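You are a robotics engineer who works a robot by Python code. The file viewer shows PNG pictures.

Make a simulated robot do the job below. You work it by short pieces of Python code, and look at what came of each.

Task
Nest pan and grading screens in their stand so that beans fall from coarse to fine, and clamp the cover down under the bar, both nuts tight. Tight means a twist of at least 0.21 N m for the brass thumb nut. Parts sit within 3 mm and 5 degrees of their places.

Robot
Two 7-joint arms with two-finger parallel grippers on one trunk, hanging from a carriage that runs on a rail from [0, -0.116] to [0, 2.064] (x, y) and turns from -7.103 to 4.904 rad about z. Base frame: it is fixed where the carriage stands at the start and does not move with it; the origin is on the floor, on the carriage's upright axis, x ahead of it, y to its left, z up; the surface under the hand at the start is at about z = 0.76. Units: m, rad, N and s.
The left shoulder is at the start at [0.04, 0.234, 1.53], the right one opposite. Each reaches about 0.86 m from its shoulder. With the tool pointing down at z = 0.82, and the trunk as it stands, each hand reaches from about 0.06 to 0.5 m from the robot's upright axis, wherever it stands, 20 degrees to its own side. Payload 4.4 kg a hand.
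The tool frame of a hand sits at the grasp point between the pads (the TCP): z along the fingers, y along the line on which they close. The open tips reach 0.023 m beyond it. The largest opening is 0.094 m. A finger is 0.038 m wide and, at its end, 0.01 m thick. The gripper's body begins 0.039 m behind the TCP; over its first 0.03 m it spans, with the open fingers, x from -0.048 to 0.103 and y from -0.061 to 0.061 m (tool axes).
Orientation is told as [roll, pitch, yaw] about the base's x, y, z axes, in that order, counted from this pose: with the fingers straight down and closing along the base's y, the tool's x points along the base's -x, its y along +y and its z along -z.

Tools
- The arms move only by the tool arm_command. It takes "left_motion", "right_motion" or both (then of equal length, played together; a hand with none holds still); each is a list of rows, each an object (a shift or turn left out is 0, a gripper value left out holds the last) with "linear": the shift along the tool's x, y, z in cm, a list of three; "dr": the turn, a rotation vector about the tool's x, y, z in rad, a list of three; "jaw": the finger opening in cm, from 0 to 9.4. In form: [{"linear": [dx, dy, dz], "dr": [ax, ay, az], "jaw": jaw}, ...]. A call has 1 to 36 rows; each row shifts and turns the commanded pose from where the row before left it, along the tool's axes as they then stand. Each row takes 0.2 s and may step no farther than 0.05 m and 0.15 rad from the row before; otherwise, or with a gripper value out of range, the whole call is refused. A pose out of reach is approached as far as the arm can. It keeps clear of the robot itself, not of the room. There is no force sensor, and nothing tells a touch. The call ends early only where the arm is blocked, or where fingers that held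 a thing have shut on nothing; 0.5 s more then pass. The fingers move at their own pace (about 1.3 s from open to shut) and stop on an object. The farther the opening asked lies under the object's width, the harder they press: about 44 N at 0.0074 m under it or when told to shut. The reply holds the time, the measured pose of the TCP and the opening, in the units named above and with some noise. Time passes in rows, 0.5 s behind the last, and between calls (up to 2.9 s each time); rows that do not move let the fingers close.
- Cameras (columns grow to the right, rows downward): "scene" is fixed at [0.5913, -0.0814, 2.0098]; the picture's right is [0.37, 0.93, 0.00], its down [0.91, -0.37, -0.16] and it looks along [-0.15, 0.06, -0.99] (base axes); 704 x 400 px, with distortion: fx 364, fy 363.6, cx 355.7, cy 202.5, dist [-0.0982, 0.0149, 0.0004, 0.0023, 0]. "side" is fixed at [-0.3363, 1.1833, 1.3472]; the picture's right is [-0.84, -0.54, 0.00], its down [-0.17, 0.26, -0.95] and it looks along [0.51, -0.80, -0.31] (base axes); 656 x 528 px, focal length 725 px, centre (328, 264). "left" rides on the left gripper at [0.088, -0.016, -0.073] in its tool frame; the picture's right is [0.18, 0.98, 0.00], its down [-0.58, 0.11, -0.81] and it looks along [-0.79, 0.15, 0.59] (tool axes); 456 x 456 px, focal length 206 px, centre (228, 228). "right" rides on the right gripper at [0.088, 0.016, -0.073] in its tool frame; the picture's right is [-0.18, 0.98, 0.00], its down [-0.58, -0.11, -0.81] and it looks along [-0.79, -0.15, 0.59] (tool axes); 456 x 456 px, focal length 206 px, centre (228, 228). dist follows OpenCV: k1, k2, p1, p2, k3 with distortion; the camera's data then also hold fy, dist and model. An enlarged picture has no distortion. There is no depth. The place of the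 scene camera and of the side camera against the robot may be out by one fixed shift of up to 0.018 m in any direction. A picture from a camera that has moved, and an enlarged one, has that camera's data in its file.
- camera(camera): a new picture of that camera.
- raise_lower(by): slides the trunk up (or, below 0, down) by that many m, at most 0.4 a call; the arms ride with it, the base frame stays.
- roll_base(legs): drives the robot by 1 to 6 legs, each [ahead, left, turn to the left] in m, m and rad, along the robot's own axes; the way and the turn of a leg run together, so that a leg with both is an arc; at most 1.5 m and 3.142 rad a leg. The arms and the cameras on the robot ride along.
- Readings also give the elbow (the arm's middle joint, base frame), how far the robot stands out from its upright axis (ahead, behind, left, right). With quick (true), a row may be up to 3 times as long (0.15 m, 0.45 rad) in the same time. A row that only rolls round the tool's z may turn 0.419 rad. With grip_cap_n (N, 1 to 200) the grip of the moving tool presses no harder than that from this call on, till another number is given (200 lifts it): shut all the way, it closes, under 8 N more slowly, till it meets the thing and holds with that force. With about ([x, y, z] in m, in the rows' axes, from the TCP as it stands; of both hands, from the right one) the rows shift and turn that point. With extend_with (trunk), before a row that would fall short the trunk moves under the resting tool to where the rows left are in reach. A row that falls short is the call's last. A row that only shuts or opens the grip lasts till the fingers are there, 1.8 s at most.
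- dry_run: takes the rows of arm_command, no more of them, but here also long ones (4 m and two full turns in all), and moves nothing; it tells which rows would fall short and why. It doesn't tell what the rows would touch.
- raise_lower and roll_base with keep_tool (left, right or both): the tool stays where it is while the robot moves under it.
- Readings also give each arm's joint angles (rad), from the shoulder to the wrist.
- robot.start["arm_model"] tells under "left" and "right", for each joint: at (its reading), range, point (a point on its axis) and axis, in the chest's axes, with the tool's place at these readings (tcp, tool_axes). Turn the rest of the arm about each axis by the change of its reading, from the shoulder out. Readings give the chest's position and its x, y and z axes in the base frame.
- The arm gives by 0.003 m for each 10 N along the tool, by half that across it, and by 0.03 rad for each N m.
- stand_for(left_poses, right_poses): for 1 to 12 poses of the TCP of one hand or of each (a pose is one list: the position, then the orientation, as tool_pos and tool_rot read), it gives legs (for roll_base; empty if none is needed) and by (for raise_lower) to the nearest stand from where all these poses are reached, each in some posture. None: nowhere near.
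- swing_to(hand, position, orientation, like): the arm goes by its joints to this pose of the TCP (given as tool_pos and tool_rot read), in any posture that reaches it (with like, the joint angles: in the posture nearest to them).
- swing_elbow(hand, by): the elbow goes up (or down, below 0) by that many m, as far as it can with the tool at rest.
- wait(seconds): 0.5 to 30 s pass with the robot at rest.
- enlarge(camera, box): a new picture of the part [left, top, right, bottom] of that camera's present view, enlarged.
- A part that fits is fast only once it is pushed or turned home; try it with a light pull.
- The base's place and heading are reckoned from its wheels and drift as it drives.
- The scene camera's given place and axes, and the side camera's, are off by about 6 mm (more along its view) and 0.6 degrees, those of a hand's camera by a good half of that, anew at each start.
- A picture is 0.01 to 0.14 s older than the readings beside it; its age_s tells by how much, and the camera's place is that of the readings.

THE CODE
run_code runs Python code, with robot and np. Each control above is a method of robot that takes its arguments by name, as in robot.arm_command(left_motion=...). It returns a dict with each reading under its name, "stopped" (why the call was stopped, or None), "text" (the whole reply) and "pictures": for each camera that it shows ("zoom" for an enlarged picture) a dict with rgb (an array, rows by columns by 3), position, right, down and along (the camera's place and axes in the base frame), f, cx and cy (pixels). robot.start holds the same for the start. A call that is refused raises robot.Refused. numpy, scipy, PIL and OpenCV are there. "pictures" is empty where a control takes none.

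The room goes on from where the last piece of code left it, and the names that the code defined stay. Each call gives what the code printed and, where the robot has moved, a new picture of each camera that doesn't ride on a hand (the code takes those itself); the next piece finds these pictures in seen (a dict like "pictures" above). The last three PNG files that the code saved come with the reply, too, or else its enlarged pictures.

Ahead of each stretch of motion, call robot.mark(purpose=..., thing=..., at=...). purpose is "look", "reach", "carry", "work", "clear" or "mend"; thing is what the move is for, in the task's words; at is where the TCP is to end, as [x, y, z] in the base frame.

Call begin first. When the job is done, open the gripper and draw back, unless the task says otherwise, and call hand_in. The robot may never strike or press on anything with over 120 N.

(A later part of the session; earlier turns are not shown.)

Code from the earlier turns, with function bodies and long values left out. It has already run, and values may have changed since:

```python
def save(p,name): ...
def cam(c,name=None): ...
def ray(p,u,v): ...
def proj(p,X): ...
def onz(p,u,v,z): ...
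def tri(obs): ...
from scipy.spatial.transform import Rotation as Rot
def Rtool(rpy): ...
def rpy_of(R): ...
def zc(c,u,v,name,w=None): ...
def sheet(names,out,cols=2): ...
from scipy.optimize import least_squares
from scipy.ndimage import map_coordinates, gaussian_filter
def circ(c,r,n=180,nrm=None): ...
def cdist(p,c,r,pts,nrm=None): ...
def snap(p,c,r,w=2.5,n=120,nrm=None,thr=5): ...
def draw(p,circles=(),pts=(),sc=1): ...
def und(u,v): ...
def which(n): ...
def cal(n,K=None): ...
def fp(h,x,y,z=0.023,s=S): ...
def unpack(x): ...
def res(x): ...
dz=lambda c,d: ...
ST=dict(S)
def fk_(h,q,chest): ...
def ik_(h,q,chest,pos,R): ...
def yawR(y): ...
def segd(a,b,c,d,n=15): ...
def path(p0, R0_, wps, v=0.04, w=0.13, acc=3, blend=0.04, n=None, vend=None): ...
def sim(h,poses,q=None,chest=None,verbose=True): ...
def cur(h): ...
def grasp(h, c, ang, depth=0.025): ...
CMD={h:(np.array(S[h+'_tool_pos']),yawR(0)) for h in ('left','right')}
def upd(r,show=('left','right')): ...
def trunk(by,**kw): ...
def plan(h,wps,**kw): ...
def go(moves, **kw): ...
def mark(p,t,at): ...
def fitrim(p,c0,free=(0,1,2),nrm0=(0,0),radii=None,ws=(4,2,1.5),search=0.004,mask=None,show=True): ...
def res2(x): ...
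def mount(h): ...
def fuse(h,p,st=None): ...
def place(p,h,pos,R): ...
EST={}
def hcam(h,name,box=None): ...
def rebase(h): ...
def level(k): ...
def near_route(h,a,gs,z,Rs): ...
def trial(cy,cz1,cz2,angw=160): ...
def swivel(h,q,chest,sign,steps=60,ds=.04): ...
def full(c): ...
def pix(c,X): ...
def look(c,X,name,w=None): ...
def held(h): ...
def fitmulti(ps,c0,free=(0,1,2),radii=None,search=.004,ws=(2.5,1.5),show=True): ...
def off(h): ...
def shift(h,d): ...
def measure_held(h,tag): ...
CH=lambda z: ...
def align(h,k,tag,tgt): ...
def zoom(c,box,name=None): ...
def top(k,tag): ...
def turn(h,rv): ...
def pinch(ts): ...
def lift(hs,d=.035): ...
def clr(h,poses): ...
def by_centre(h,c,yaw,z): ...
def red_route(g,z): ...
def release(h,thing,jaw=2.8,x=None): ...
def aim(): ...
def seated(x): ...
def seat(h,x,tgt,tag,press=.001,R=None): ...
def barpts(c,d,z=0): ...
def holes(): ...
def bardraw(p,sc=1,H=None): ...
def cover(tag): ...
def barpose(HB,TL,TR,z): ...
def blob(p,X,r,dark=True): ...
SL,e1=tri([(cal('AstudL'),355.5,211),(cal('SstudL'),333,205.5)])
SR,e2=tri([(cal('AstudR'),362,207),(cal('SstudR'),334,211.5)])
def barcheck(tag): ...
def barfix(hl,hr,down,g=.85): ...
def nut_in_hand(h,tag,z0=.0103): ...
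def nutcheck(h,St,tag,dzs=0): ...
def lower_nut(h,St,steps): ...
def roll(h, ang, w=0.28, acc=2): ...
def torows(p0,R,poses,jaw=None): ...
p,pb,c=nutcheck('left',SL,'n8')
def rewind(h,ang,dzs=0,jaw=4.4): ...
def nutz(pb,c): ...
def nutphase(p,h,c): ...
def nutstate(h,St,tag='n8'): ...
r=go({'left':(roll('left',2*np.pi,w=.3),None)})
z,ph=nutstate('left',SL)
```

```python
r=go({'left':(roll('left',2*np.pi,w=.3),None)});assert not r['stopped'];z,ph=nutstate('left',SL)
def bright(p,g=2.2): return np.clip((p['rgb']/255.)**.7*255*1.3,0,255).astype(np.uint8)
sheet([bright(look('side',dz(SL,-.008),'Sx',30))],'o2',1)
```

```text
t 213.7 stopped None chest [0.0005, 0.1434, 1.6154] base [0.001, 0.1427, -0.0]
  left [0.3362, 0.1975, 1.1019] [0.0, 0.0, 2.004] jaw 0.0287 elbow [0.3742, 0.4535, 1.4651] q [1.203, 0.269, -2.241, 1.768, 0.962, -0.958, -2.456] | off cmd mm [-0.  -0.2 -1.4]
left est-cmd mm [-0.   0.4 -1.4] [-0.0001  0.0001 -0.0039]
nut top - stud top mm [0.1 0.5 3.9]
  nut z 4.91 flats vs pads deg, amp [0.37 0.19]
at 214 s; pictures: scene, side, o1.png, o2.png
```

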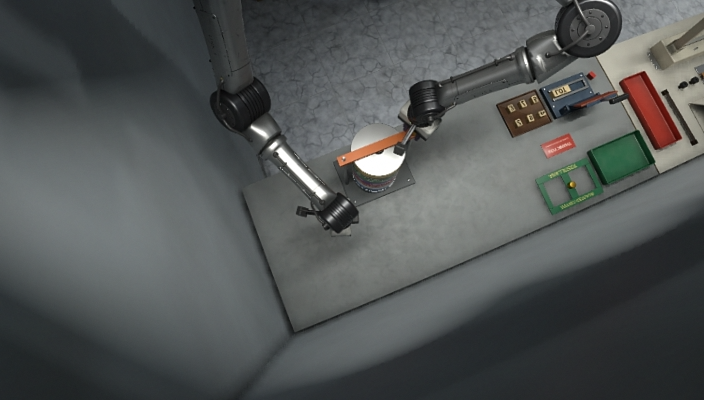

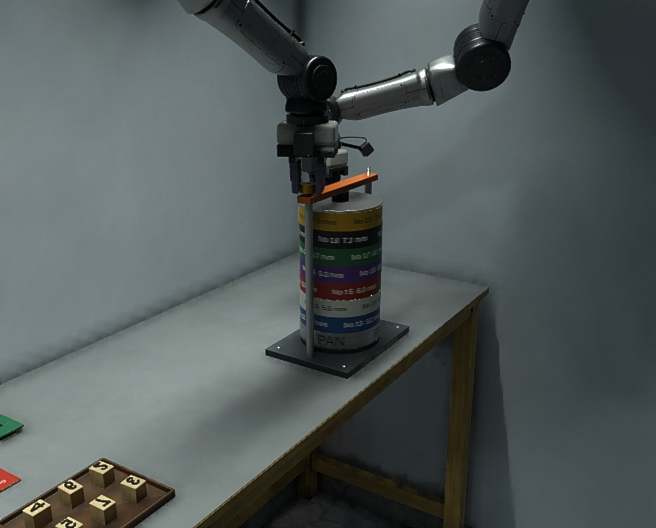

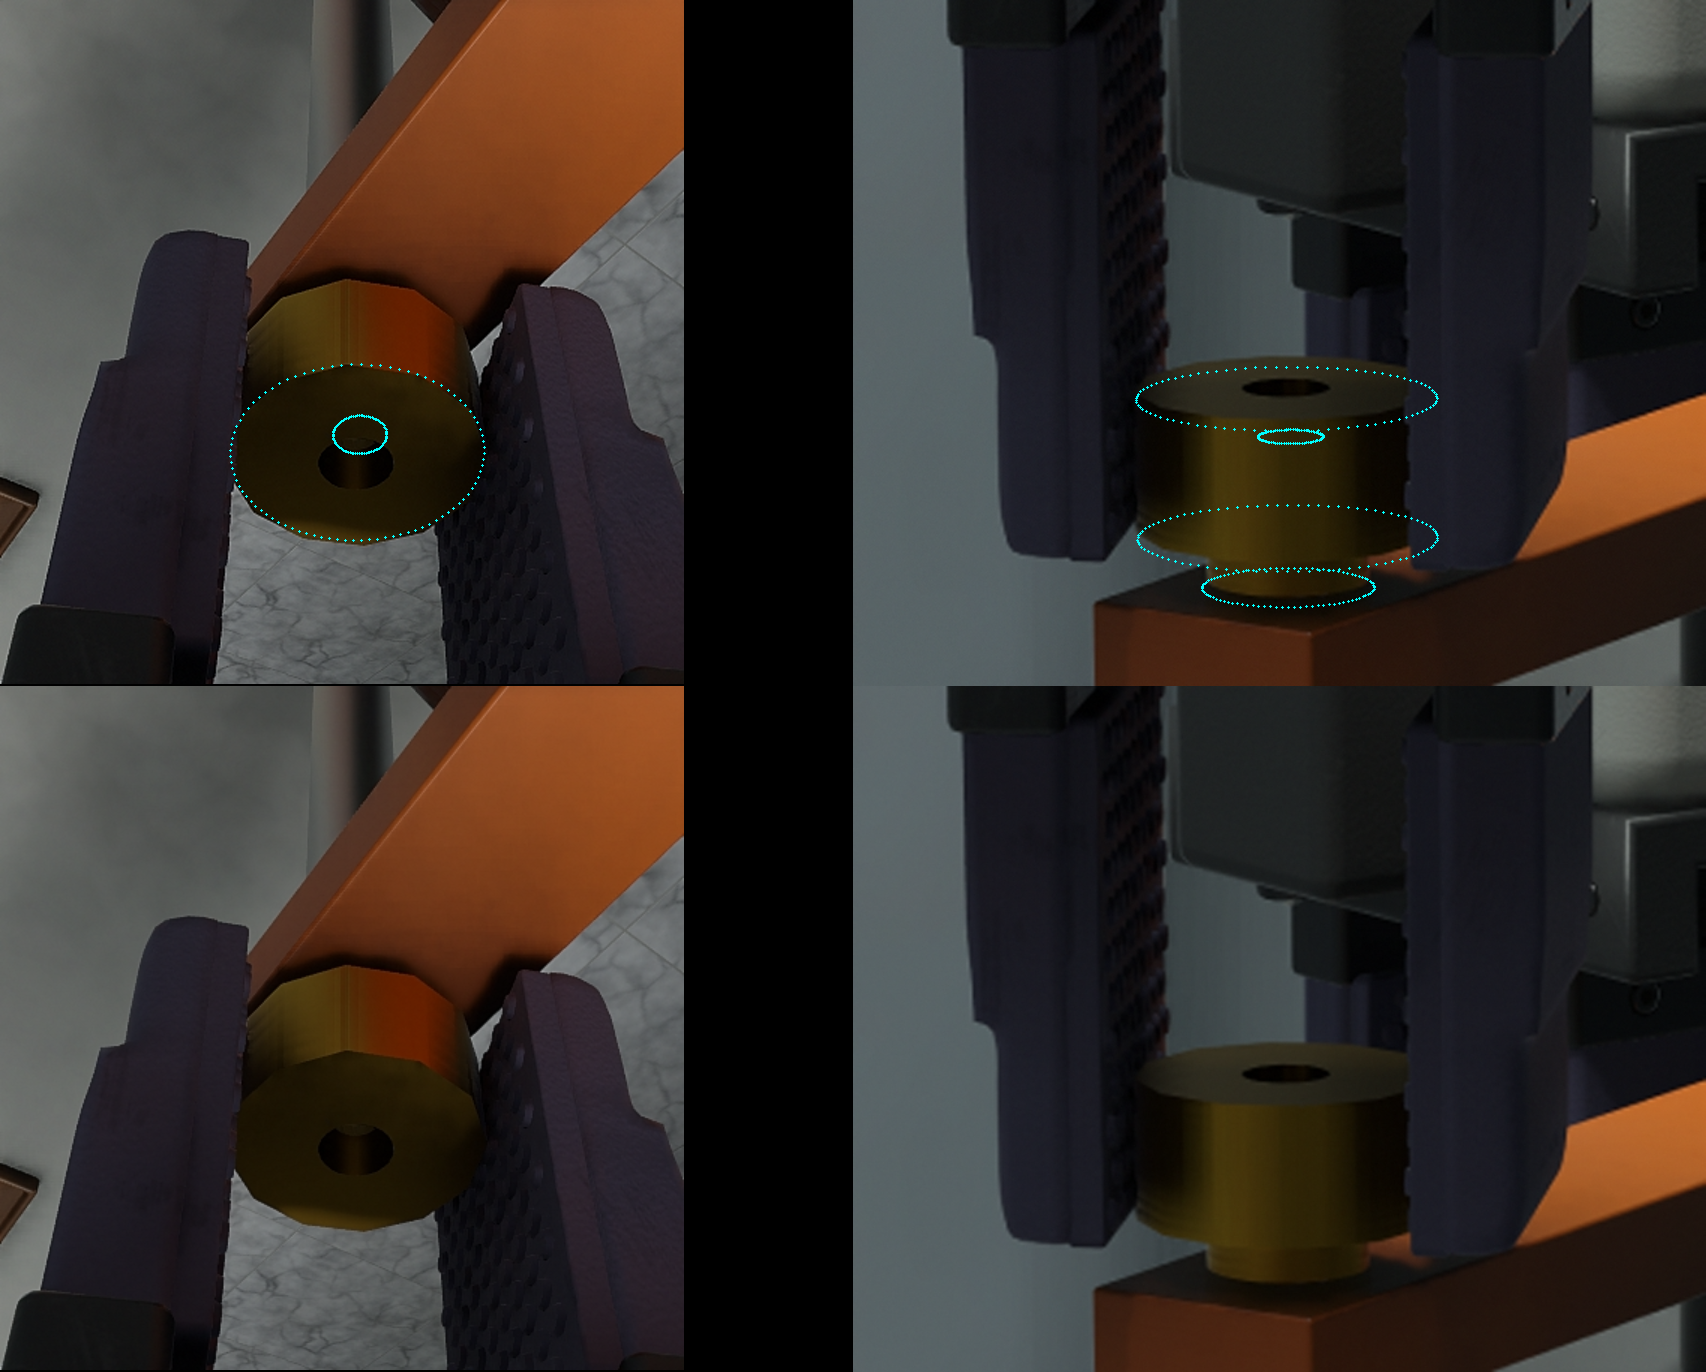

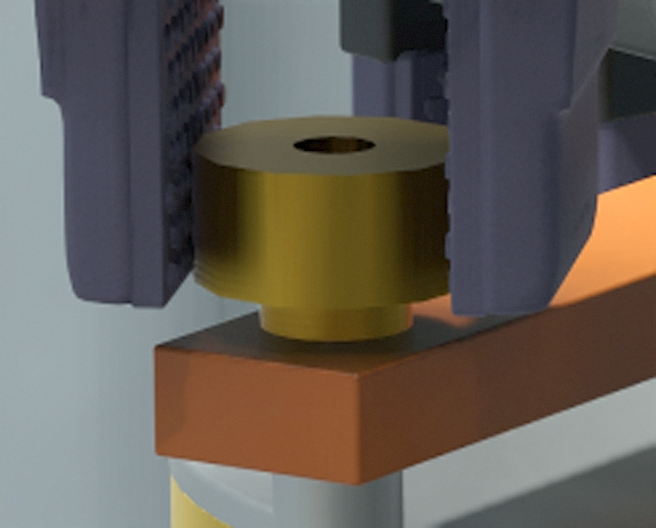

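```python
rewind('left',2*np.pi,-.001);z0,ph=nutstate('left',SL)
def lag(h): return Rot.from_matrix(EST[h][1]@CMD[h][1].T).as_rotvec()[2]
tot=0
for d in (130,40,40,40,40,40):
    r=go({'left':(roll('left',np.radians(d),w=.25),None)});tot+=d;z,ph=nutstate('left',SL);print('>>> turned',tot,'lag',round(lag('left'),4),'phase',round(ph,1),'z',round(z,2))
    if r['stopped'] or abs(ph)>3 or lag('left')>.016: break
```

```text
t 214.6 stopped None chest [0.0004, 0.1432, 1.6155] base [0.001, 0.1426, -0.0]
  left [0.3366, 0.1981, 1.1025] [0.001, 0.0, 2.009] jaw 0.0437 elbow [0.3752, 0.4523, 1.465] q [1.201, 0.267, -2.239, 1.768, 0.962, -0.962, -2.45] | off cmd mm [0.4 0.4 0.2]
t 219.0 stopped None chest [0.0004, 0.1432, 1.6162] base [0.001, 0.1427, -0.0]
  left [0.3358, 0.1993, 1.1039] [0.001, -0.004, 2.011] jaw 0.0437 elbow [0.0703, 0.3908, 1.2426] q [0.019, 0.084, -0.623, 1.768, 0.08, -1.737, 2.649] | off cmd mm [-0.4  1.6  1.6]
t 220.3 stopped None chest [0.0005, 0.1435, 1.6158] base [0.001, 0.1427, -0.0]
  left [0.3368, 0.1992, 1.1033] [0.0, -0.006, 2.006] jaw 0.029 elbow [0.0757, 0.395, 1.2441] q [0.026, 0.094, -0.635, 1.768, 0.091, -1.737, 2.655] | off cmd mm [0.6 1.5 1. ]
left est-cmd mm [-0.1  1.5  0.8] [ 0.0051  0.0026 -0.0016]
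nut top - stud top mm [0.  1.7 5.1]
  nut z 4.93 flats vs pads deg, amp [0.36 0.2 ]
t 223.1 stopped None chest [0.0004, 0.1432, 1.6171] base [0.001, 0.1426, -0.0]
  left [0.3386, 0.1979, 1.1028] [0.0, -0.008, -0.266] jaw 0.0286 elbow [0.2049, 0.4947, 1.3035] q [0.454, 0.4, -1.255, 1.765, 0.55, -1.534, 0.941] | off cmd mm [2.4 0.2 0.5]
left est-cmd mm [ 2.3 -0.2 -0.4] [-0.0019 -0.0075 -0.0046]
nut top - stud top mm [ 2.7 -0.3  3.9]
  nut z 4.45 flats vs pads deg, amp [-0.07  0.21]
>>> turned 130 lag -0.0046 phase -0.1 z 4.45
t 224.6 stopped None chest [-0.0005, 0.1429, 1.6163] base [0.001, 0.1426, -0.0]
  left [0.3381, 0.1963, 1.1015] [0.002, -0.002, -0.964] jaw 0.0284 elbow [0.2441, 0.506, 1.3246] q [0.6, 0.429, -1.442, 1.766, 0.651, -1.452, 0.368] | off cmd mm [ 1.9 -1.4 -0.8]
left est-cmd mm [ 1.3 -1.3 -0.3] [ 0.     -0.0033 -0.0046]
nut top - stud top mm [ 1.6 -1.5  3.9]
  nut z 4.3 flats vs pads deg, amp [0.33 0.2 ]
>>> turned 170 lag -0.0046 phase 0.3 z 4.3
t 225.8 stopped None chest [-0.0004, 0.1427, 1.616] base [0.001, 0.1426, -0.0]
  left [0.3371, 0.1981, 1.1013] [0.004, -0.004, -1.656] jaw 0.0286 elbow [0.2766, 0.5082, 1.3565] q [0.742, 0.436, -1.625, 1.77, 0.733, -1.356, -0.208] | off cmd mm [ 0.9  0.4 -1. ]
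left est-cmd mm [ 0.5 -0.9 -0.5] [-0.0046 -0.0038  0.0016]
nut top - stud top mm [ 0.7 -1.1  3.8]
  nut z 4.15 flats vs pads deg, amp [0.1 0.2]
>>> turned 210 lag 0.0016 phase 0.1 z 4.15
t 227.2 stopped None chest [-0.0006, 0.1429, 1.6161] base [0.001, 0.1426, -0.0]
  left [0.3367, 0.197, 1.1019] [0.003, 0.001, -2.36] jaw 0.0286 elbow [0.3051, 0.4988, 1.3828] q [0.867, 0.421, -1.789, 1.77, 0.799, -1.267, -0.812] | off cmd mm [ 0.5 -0.7 -0.4]
left est-cmd mm [-0.1 -0.7 -1.1] [-0.002  -0.0027 -0.004 ]
nut top - stud top mm [-0.1 -0.8  3.1]
  nut z 5.4 flats vs pads deg, amp [-0.    0.21]
>>> turned 250 lag -0.004 phase -0.0 z 5.4
t 228.5 stopped None chest [-0.0007, 0.1428, 1.6164] base [0.001, 0.1426, -0.0]
  left [0.3364, 0.1986, 1.1016] [0.004, 0.002, -3.056] jaw 0.0286 elbow [0.3344, 0.4906, 1.4135] q [0.998, 0.384, -1.963, 1.77, 0.864, -1.157, -1.405] | off cmd mm [ 0.2  0.9 -0.7]
left est-cmd mm [-0.6  0.6 -0.9] [-0.0033 -0.003  -0.002 ]
nut top - stud top mm [-0.6  0.5  3.4]
  nut z 4.55 flats vs pads deg, amp [0.02 0.22]
>>> turned 290 lag -0.002 phase 0.0 z 4.55
t 229.8 stopped None chest [-0.0008, 0.1431, 1.6164] base [0.001, 0.1427, -0.0]
  left [0.336, 0.1991, 1.102] [0.002, 0.001, 2.532] jaw 0.0286 elbow [0.3579, 0.472, 1.4439] q [1.115, 0.328, -2.122, 1.768, 0.92, -1.049, -2.005] | off cmd mm [-0.2  1.4 -0.3]
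left est-cmd mm [-0.3  1.2 -0.8] [-0.0018 -0.0007  0.0013]
nut top - stud top mm [-0.3  1.3  3.4]
  nut z 3.73 flats vs pads deg, amp [0.28 0.19]
>>> turned 330 lag 0.0013 phase 0.3 z 3.73
at 230 s; pictures: scene, side, o1.png
```

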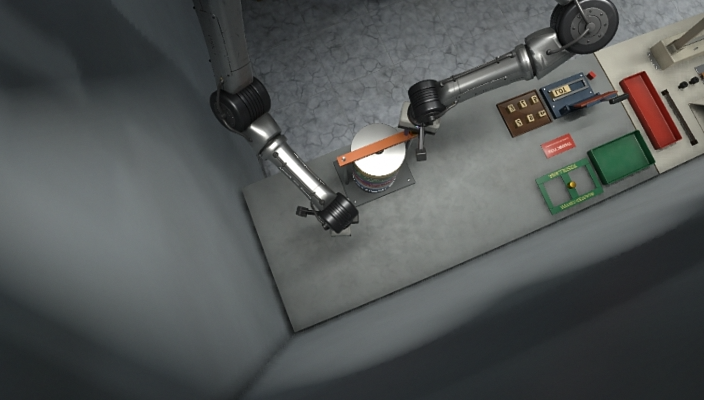

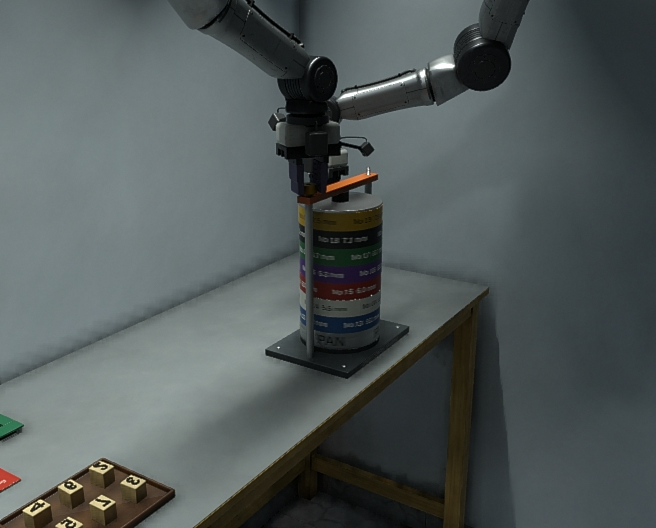

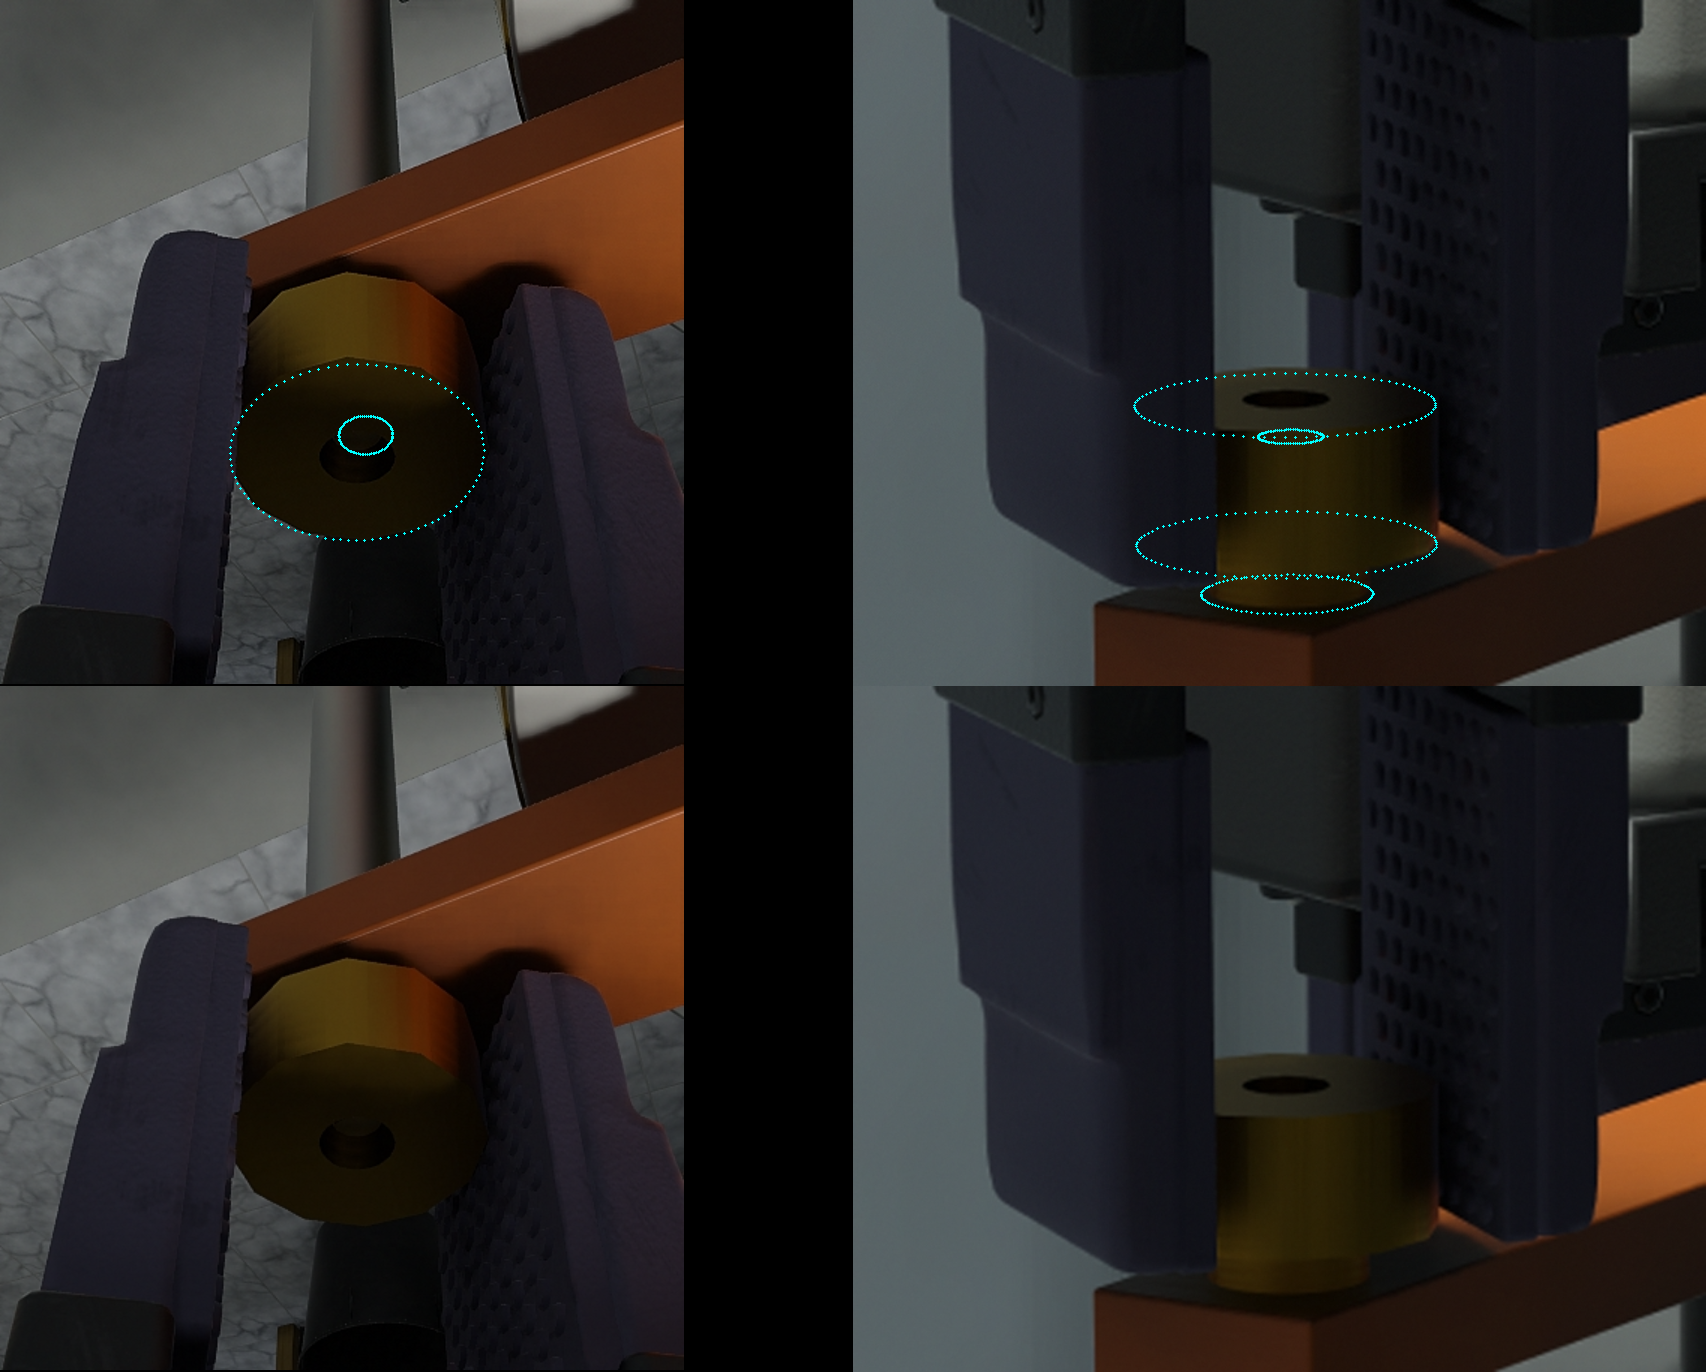

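```python
print(ST["left joints allow a turn about the tool's z of"])
for d in (25,20,15):
    r=go({'left':(roll('left',np.radians(d),w=.2),None)});tot+=d;z,ph=nutstate('left',SL);print('>>> turned',tot,'lag',round(lag('left'),4),'phase',round(ph,1),'z',round(z,2))
    if r['stopped'] or abs(ph)>3 or lag('left')>.016: break
```

```text
[1.222, -6.283]
t 231.1 stopped None chest [-0.0008, 0.1432, 1.6164] base [0.001, 0.1427, -0.0]
  left [0.3364, 0.1994, 1.102] [0.0, 0.0, 2.094] jaw 0.0286 elbow [0.3727, 0.4547, 1.4594] q [1.187, 0.281, -2.222, 1.766, 0.953, -0.976, -2.377] | off cmd mm [ 0.2  1.7 -0.3]
left est-cmd mm [ 0.3  1.7 -0.5] [0.0012 0.0001 0.0008]
nut top - stud top mm [0.4 1.9 3.7]
  nut z 3.67 flats vs pads deg, amp [-0.02  0.2 ]
>>> turned 355 lag 0.0008 phase -0.0 z 3.67
t 232.2 stopped None chest [-0.0008, 0.1434, 1.6164] base [0.001, 0.1427, -0.0]
  left [0.3368, 0.1993, 1.1009] [-0.001, 0.0, 1.76] jaw 0.0286 elbow [0.3793, 0.4439, 1.4794] q [1.239, 0.237, -2.299, 1.766, 0.976, -0.913, -2.66] | off cmd mm [ 0.6  1.6 -1.4]
left est-cmd mm [ 0.3  1.2 -1. ] [ 0.0007 -0.0003  0.0144]
nut top - stud top mm [0.5 1.4 3.3]
  nut z 3.6 flats vs pads deg, amp [-0.29  0.19]
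>>> turned 375 lag 0.0144 phase -0.3 z 3.6
t 233.7 stopped None chest [-0.0009, 0.143, 1.6163] base [0.001, 0.1426, -0.0]
  left [0.3367, 0.1983, 1.102] [-0.002, 0.001, 1.485] jaw 0.0289 elbow [0.393, 0.4273, 1.4895] q [1.283, 0.197, -2.361, 1.766, 0.99, -0.859, -2.885] | off cmd mm [ 0.5  0.6 -0.3]
left est-cmd mm [ 0.   0.3 -0.6] [-0.0009 -0.0019  0.003 ]
nut top - stud top mm [0.2 0.5 3.7]
  nut z 3.6 flats vs pads deg, amp [-8.81  0.21]
>>> turned 390 lag 0.003 phase -8.8 z 3.6
at 234 s; pictures: scene, side, o1.png
```

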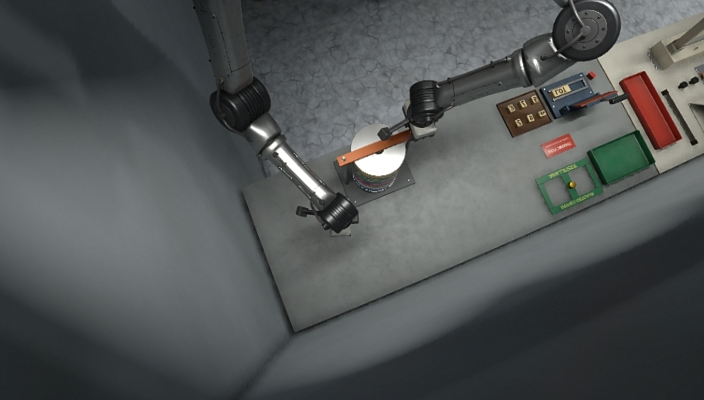

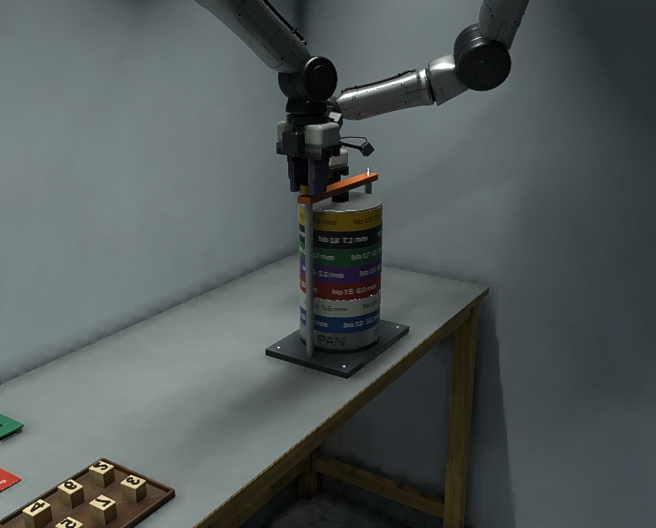

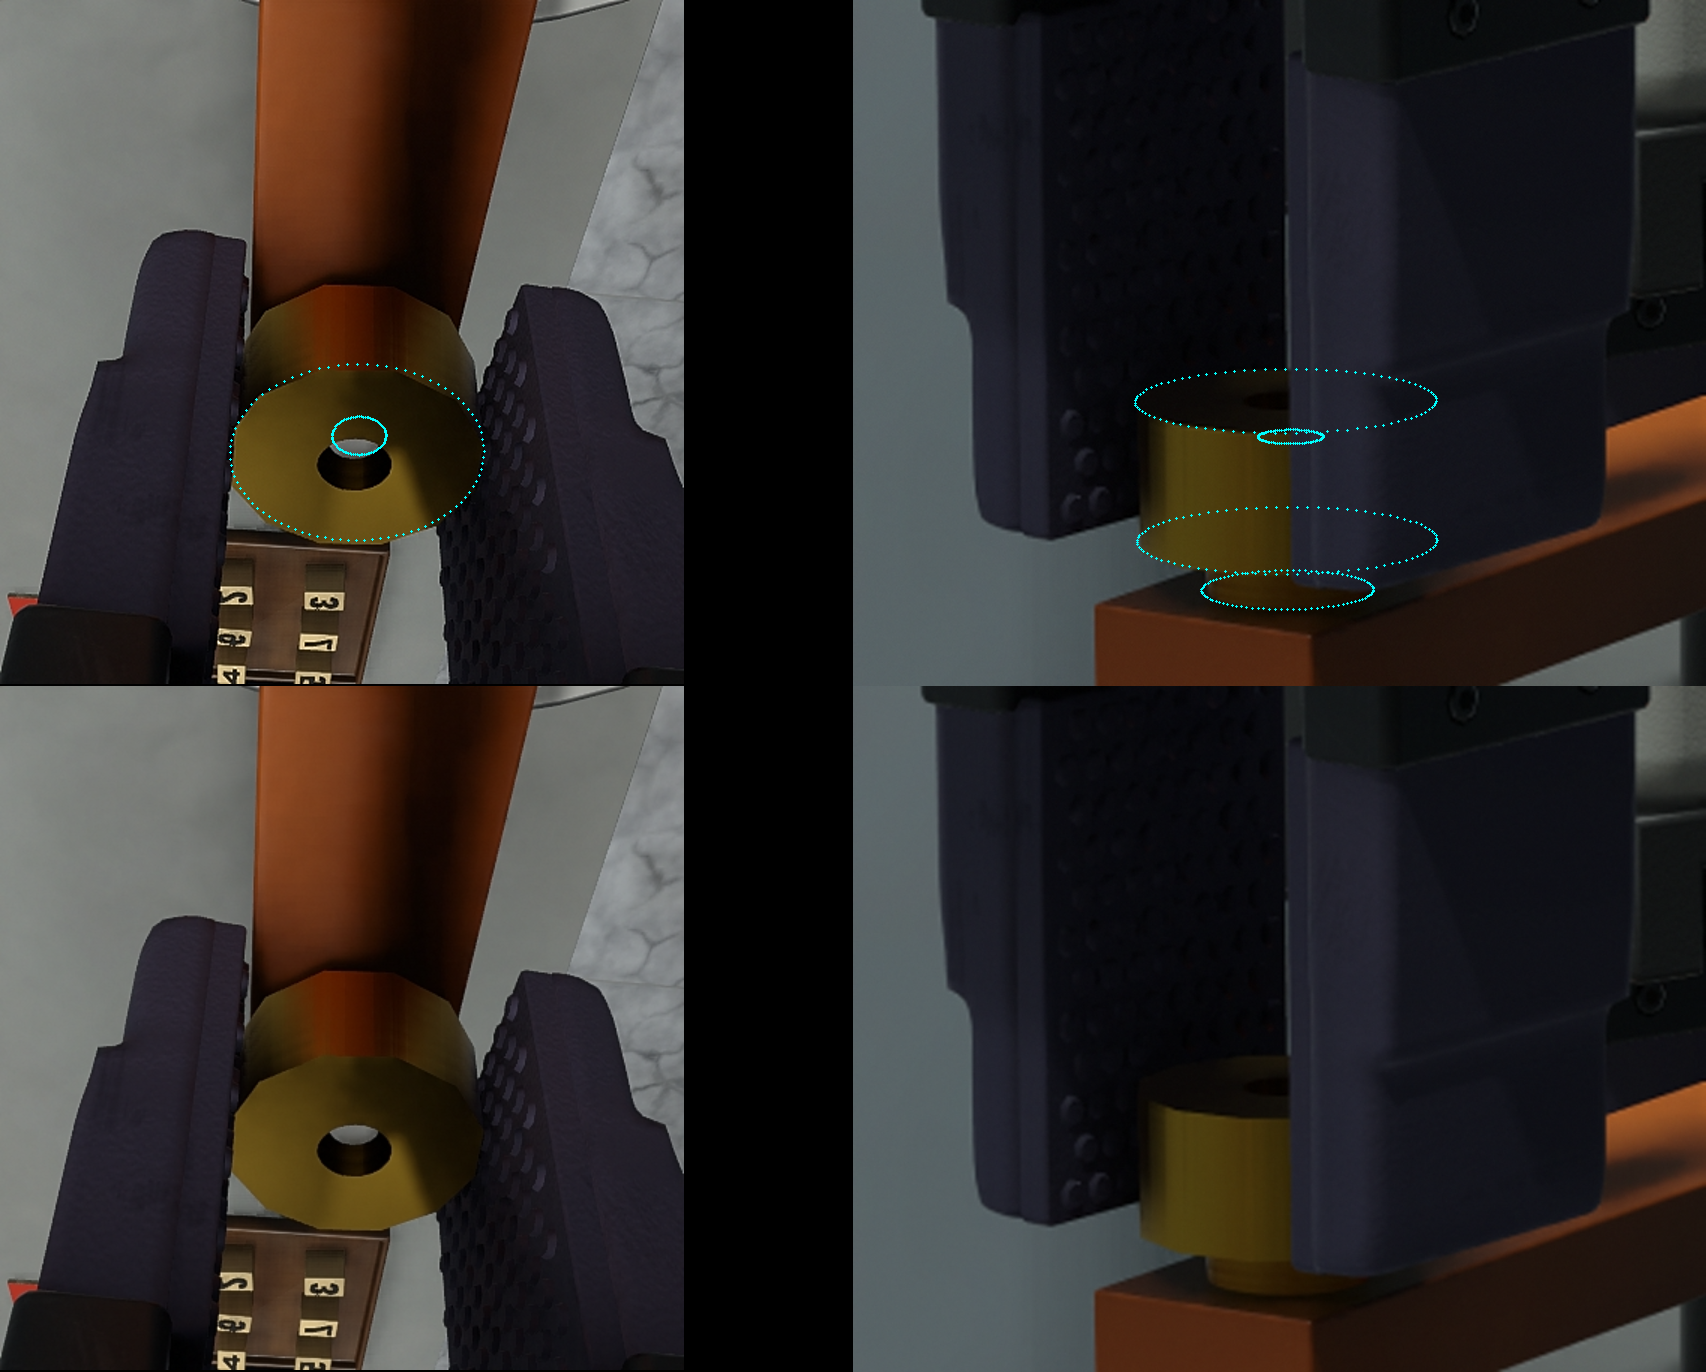

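```python
def nutabs(h,ph): return (np.degrees(rpy_of(EST[h][1])[2])-ph)%30
print('abs',nutabs('left',ph))
for i,d in enumerate((2.2,2.2)):
    ps=roll('left',np.radians(d),w=.03,acc=1)
    r=go({'left':(([CMD['left']]*2 if i==0 else [])+ps,None)},grip_cap_n=35);tot+=d;z,ph=nutstate('left',SL);print('>>> turned',tot,'lag',round(lag('left'),4),'phase',round(ph,1),'abs',round(nutabs('left',ph),2))
    if r['stopped'] or lag('left')>.016: break
```

```text
abs 3.9818760729220486
t 235.0 stopped None chest [-0.0009, 0.1429, 1.6164] base [0.001, 0.1426, -0.0]
  left [0.3368, 0.1987, 1.102] [0.004, 0.004, 1.458] jaw 0.0291 elbow [0.3915, 0.4278, 1.4908] q [1.288, 0.194, -2.368, 1.765, 0.997, -0.848, -2.913] | off cmd mm [ 0.6  1.  -0.3]
left est-cmd mm [ 0.5  0.3 -0.3] [-0.0028  0.0025  0.0136]
nut top - stud top mm [0.7 0.4 3.9]
  nut z 3.54 flats vs pads deg, amp [-9.97  0.2 ]
>>> turned 392.2 lag 0.0136 phase -10.0 abs 3.55
t 235.8 stopped None chest [-0.0009, 0.1431, 1.6164] base [0.001, 0.1427, -0.0]
  left [0.337, 0.1988, 1.1015] [0.002, -0.002, 1.42] jaw 0.0292 elbow [0.3915, 0.4239, 1.4938] q [1.293, 0.187, -2.379, 1.765, 1.002, -0.845, -2.946] | off cmd mm [ 0.8  1.1 -0.8]
left est-cmd mm [-0.2  0.9 -0.2] [0.0028 0.0021 0.0138]
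nut top - stud top mm [0.  1.1 4. ]
  nut z 0.98 flats vs pads deg, amp [-11.97   0.2 ]
>>> turned 394.4 lag 0.0138 phase -12.0 abs 3.36
at 236 s; pictures: scene, side, o1.png
```

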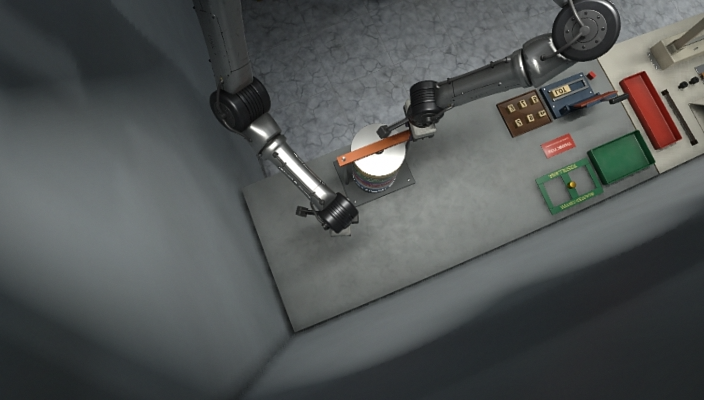

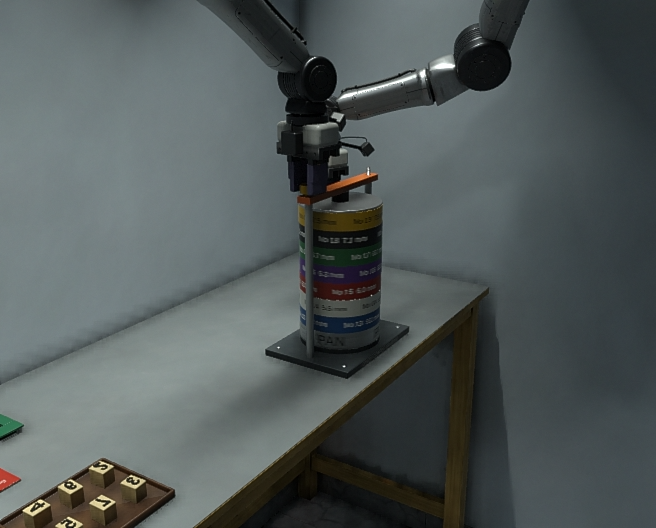

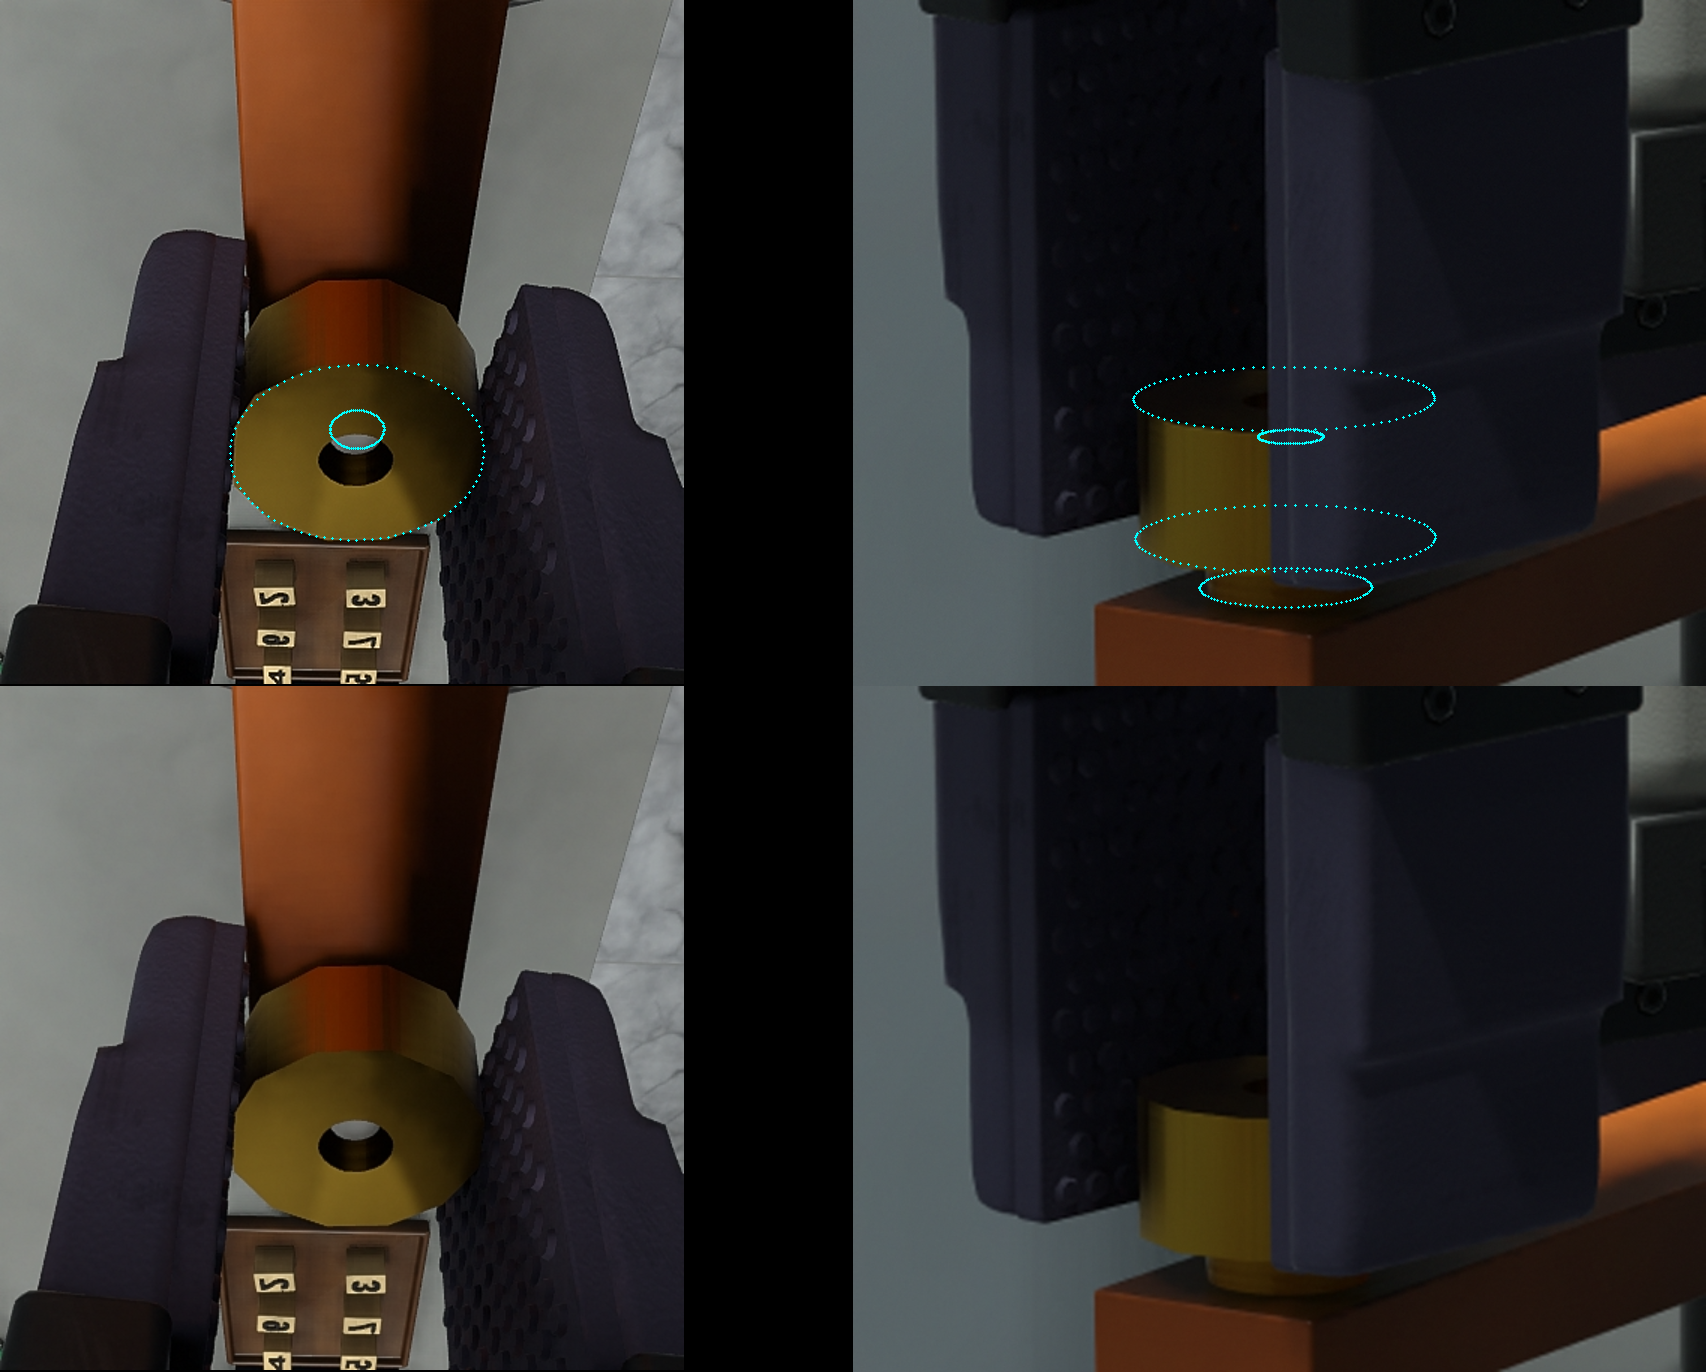

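```python
park=np.array([.39,.42,1.19]);mark('clear','brass thumb nut',park)
r=go({'left':([CMD['left']],5.2)})
a,R=CMD['left'];Rz=lambda d:Rot.from_rotvec([0,0,np.radians(d)]).as_matrix()
pl=plan('left',[(dz(a,.07),Rz(8)@R),(park,Rz(95)@R)],blend=.03,w=.145);sim('left',pl)
t=robot.dry_run(left_motion=torows(*CMD['left'],pl))['text'];print(t);assert t.startswith('every')
r=go({'left':(pl,{3:9.4})});assert not r['stopped']
pb=look('side',dz(SL,.008),'SLdone',50);print('left nut z',(nutz(pb,np.r_[SL[:2]+[.0003,.0002],SL[2]+.004])-SL[2])*1000)
a,R=CMD['right'];YR=140
ps=plan('right',[([a[0]-.05,a[1]+.035,1.13],yawR(np.radians(100))),([SR[0],SR[1],1.14],yawR(np.radians(YR)))],w=.13,v=.035,blend=.04,vend=4);q=sim('right',ps)
q2=sim('right',[(np.r_[SR[:2],1.105],yawR(np.radians(YR-t))) for t in range(0,301,10)],q=q)
rows=torows(*CMD['right'],ps+[(np.r_[SR[:2],1.105],yawR(np.radians(YR-t))) for t in range(0,301,60)])
t=robot.dry_run(right_motion=rows)['text'];print(t);assert t.startswith('every')
assert fk_('right',q,np.array(ST['chest position']))[2][3][1]>-.282
mark('carry','brass thumb nut',dz(SR,.019))
r=go({'right':(ps,None)});assert not r['stopped'];print(r["right joints allow a turn about the tool's z of"],r['stands out'])
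p,pb,c=nutcheck('right',SR,'n5')
```

```text
t 237.2 stopped None chest [-0.0008, 0.1432, 1.6164] base [0.001, 0.1426, -0.0]
  left [0.3368, 0.198, 1.1034] [0.001, -0.002, 1.41] jaw 0.052 elbow [0.3928, 0.425, 1.4928] q [1.299, 0.185, -2.381, 1.77, 1.004, -0.845, -2.953] | off cmd mm [0.6 0.3 1.1]
left 15 rows err 0.0000 post dist up/fore/hand/cam [0.475 0.187 0.025 0.12 ] elbow min [0.285 0.428 1.5  ] end [0.285 0.655 1.554] q [ 1.39  0.9  -2.19  1.97  1.1  -0.94 -1.96]
every row is in reach
t 240.6 stopped None chest [-0.0008, 0.1432, 1.6163] base [0.001, 0.1426, -0.0]
  left [0.3883, 0.421, 1.1916] [0.0, 0.0, 3.07] jaw 0.0934 elbow [0.2764, 0.6626, 1.5437] q [1.339, 0.93, -2.108, 1.979, 1.089, -0.99, -1.981] | off cmd mm [-1.7  1.   1.6]
left nut z 3.600000000007597
right 13 rows err 0.0000 post dist up/fore/hand/cam [0.305 0.166 0.053 0.147] elbow min [ 0.15  -0.275  1.285] end [ 0.15  -0.275  1.308] q [ 0.29  0.58 -0.97  1.97  0.56 -1.63 -1.43]
right 31 rows err 0.0000 post dist up/fore/hand/cam [0.36  0.179 0.018 0.113] elbow min [ 0.01  -0.269  1.241] end [0.013 0.045 1.267] q [-0.16 -0.38  0.09  1.88 -0.36 -1.66  2.6 ]
every row is in reach
t 243.7 stopped None chest [-0.0008, 0.1431, 1.6163] base [0.001, 0.1426, -0.0]
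  right [0.336, -0.0065, 1.1405] [-0.005, 0.004, 2.444] jaw 0.0284 elbow [0.1517, -0.2773, 1.3114] q [0.3, 0.588, -0.986, 1.977, 0.565, -1.625, -1.41] | off cmd mm [-0.4  0.2  0.5]
[3.316, -2.443] [0.505, 0.094, 0.599, 0.499]
right est-cmd mm [-0.5  0.5  0.4] [ 0.001  -0.0059 -0.001 ]
nut top - stud top mm [-0.5  0.7 42.5]
at 244 s; pictures: scene, side, o1.png
```

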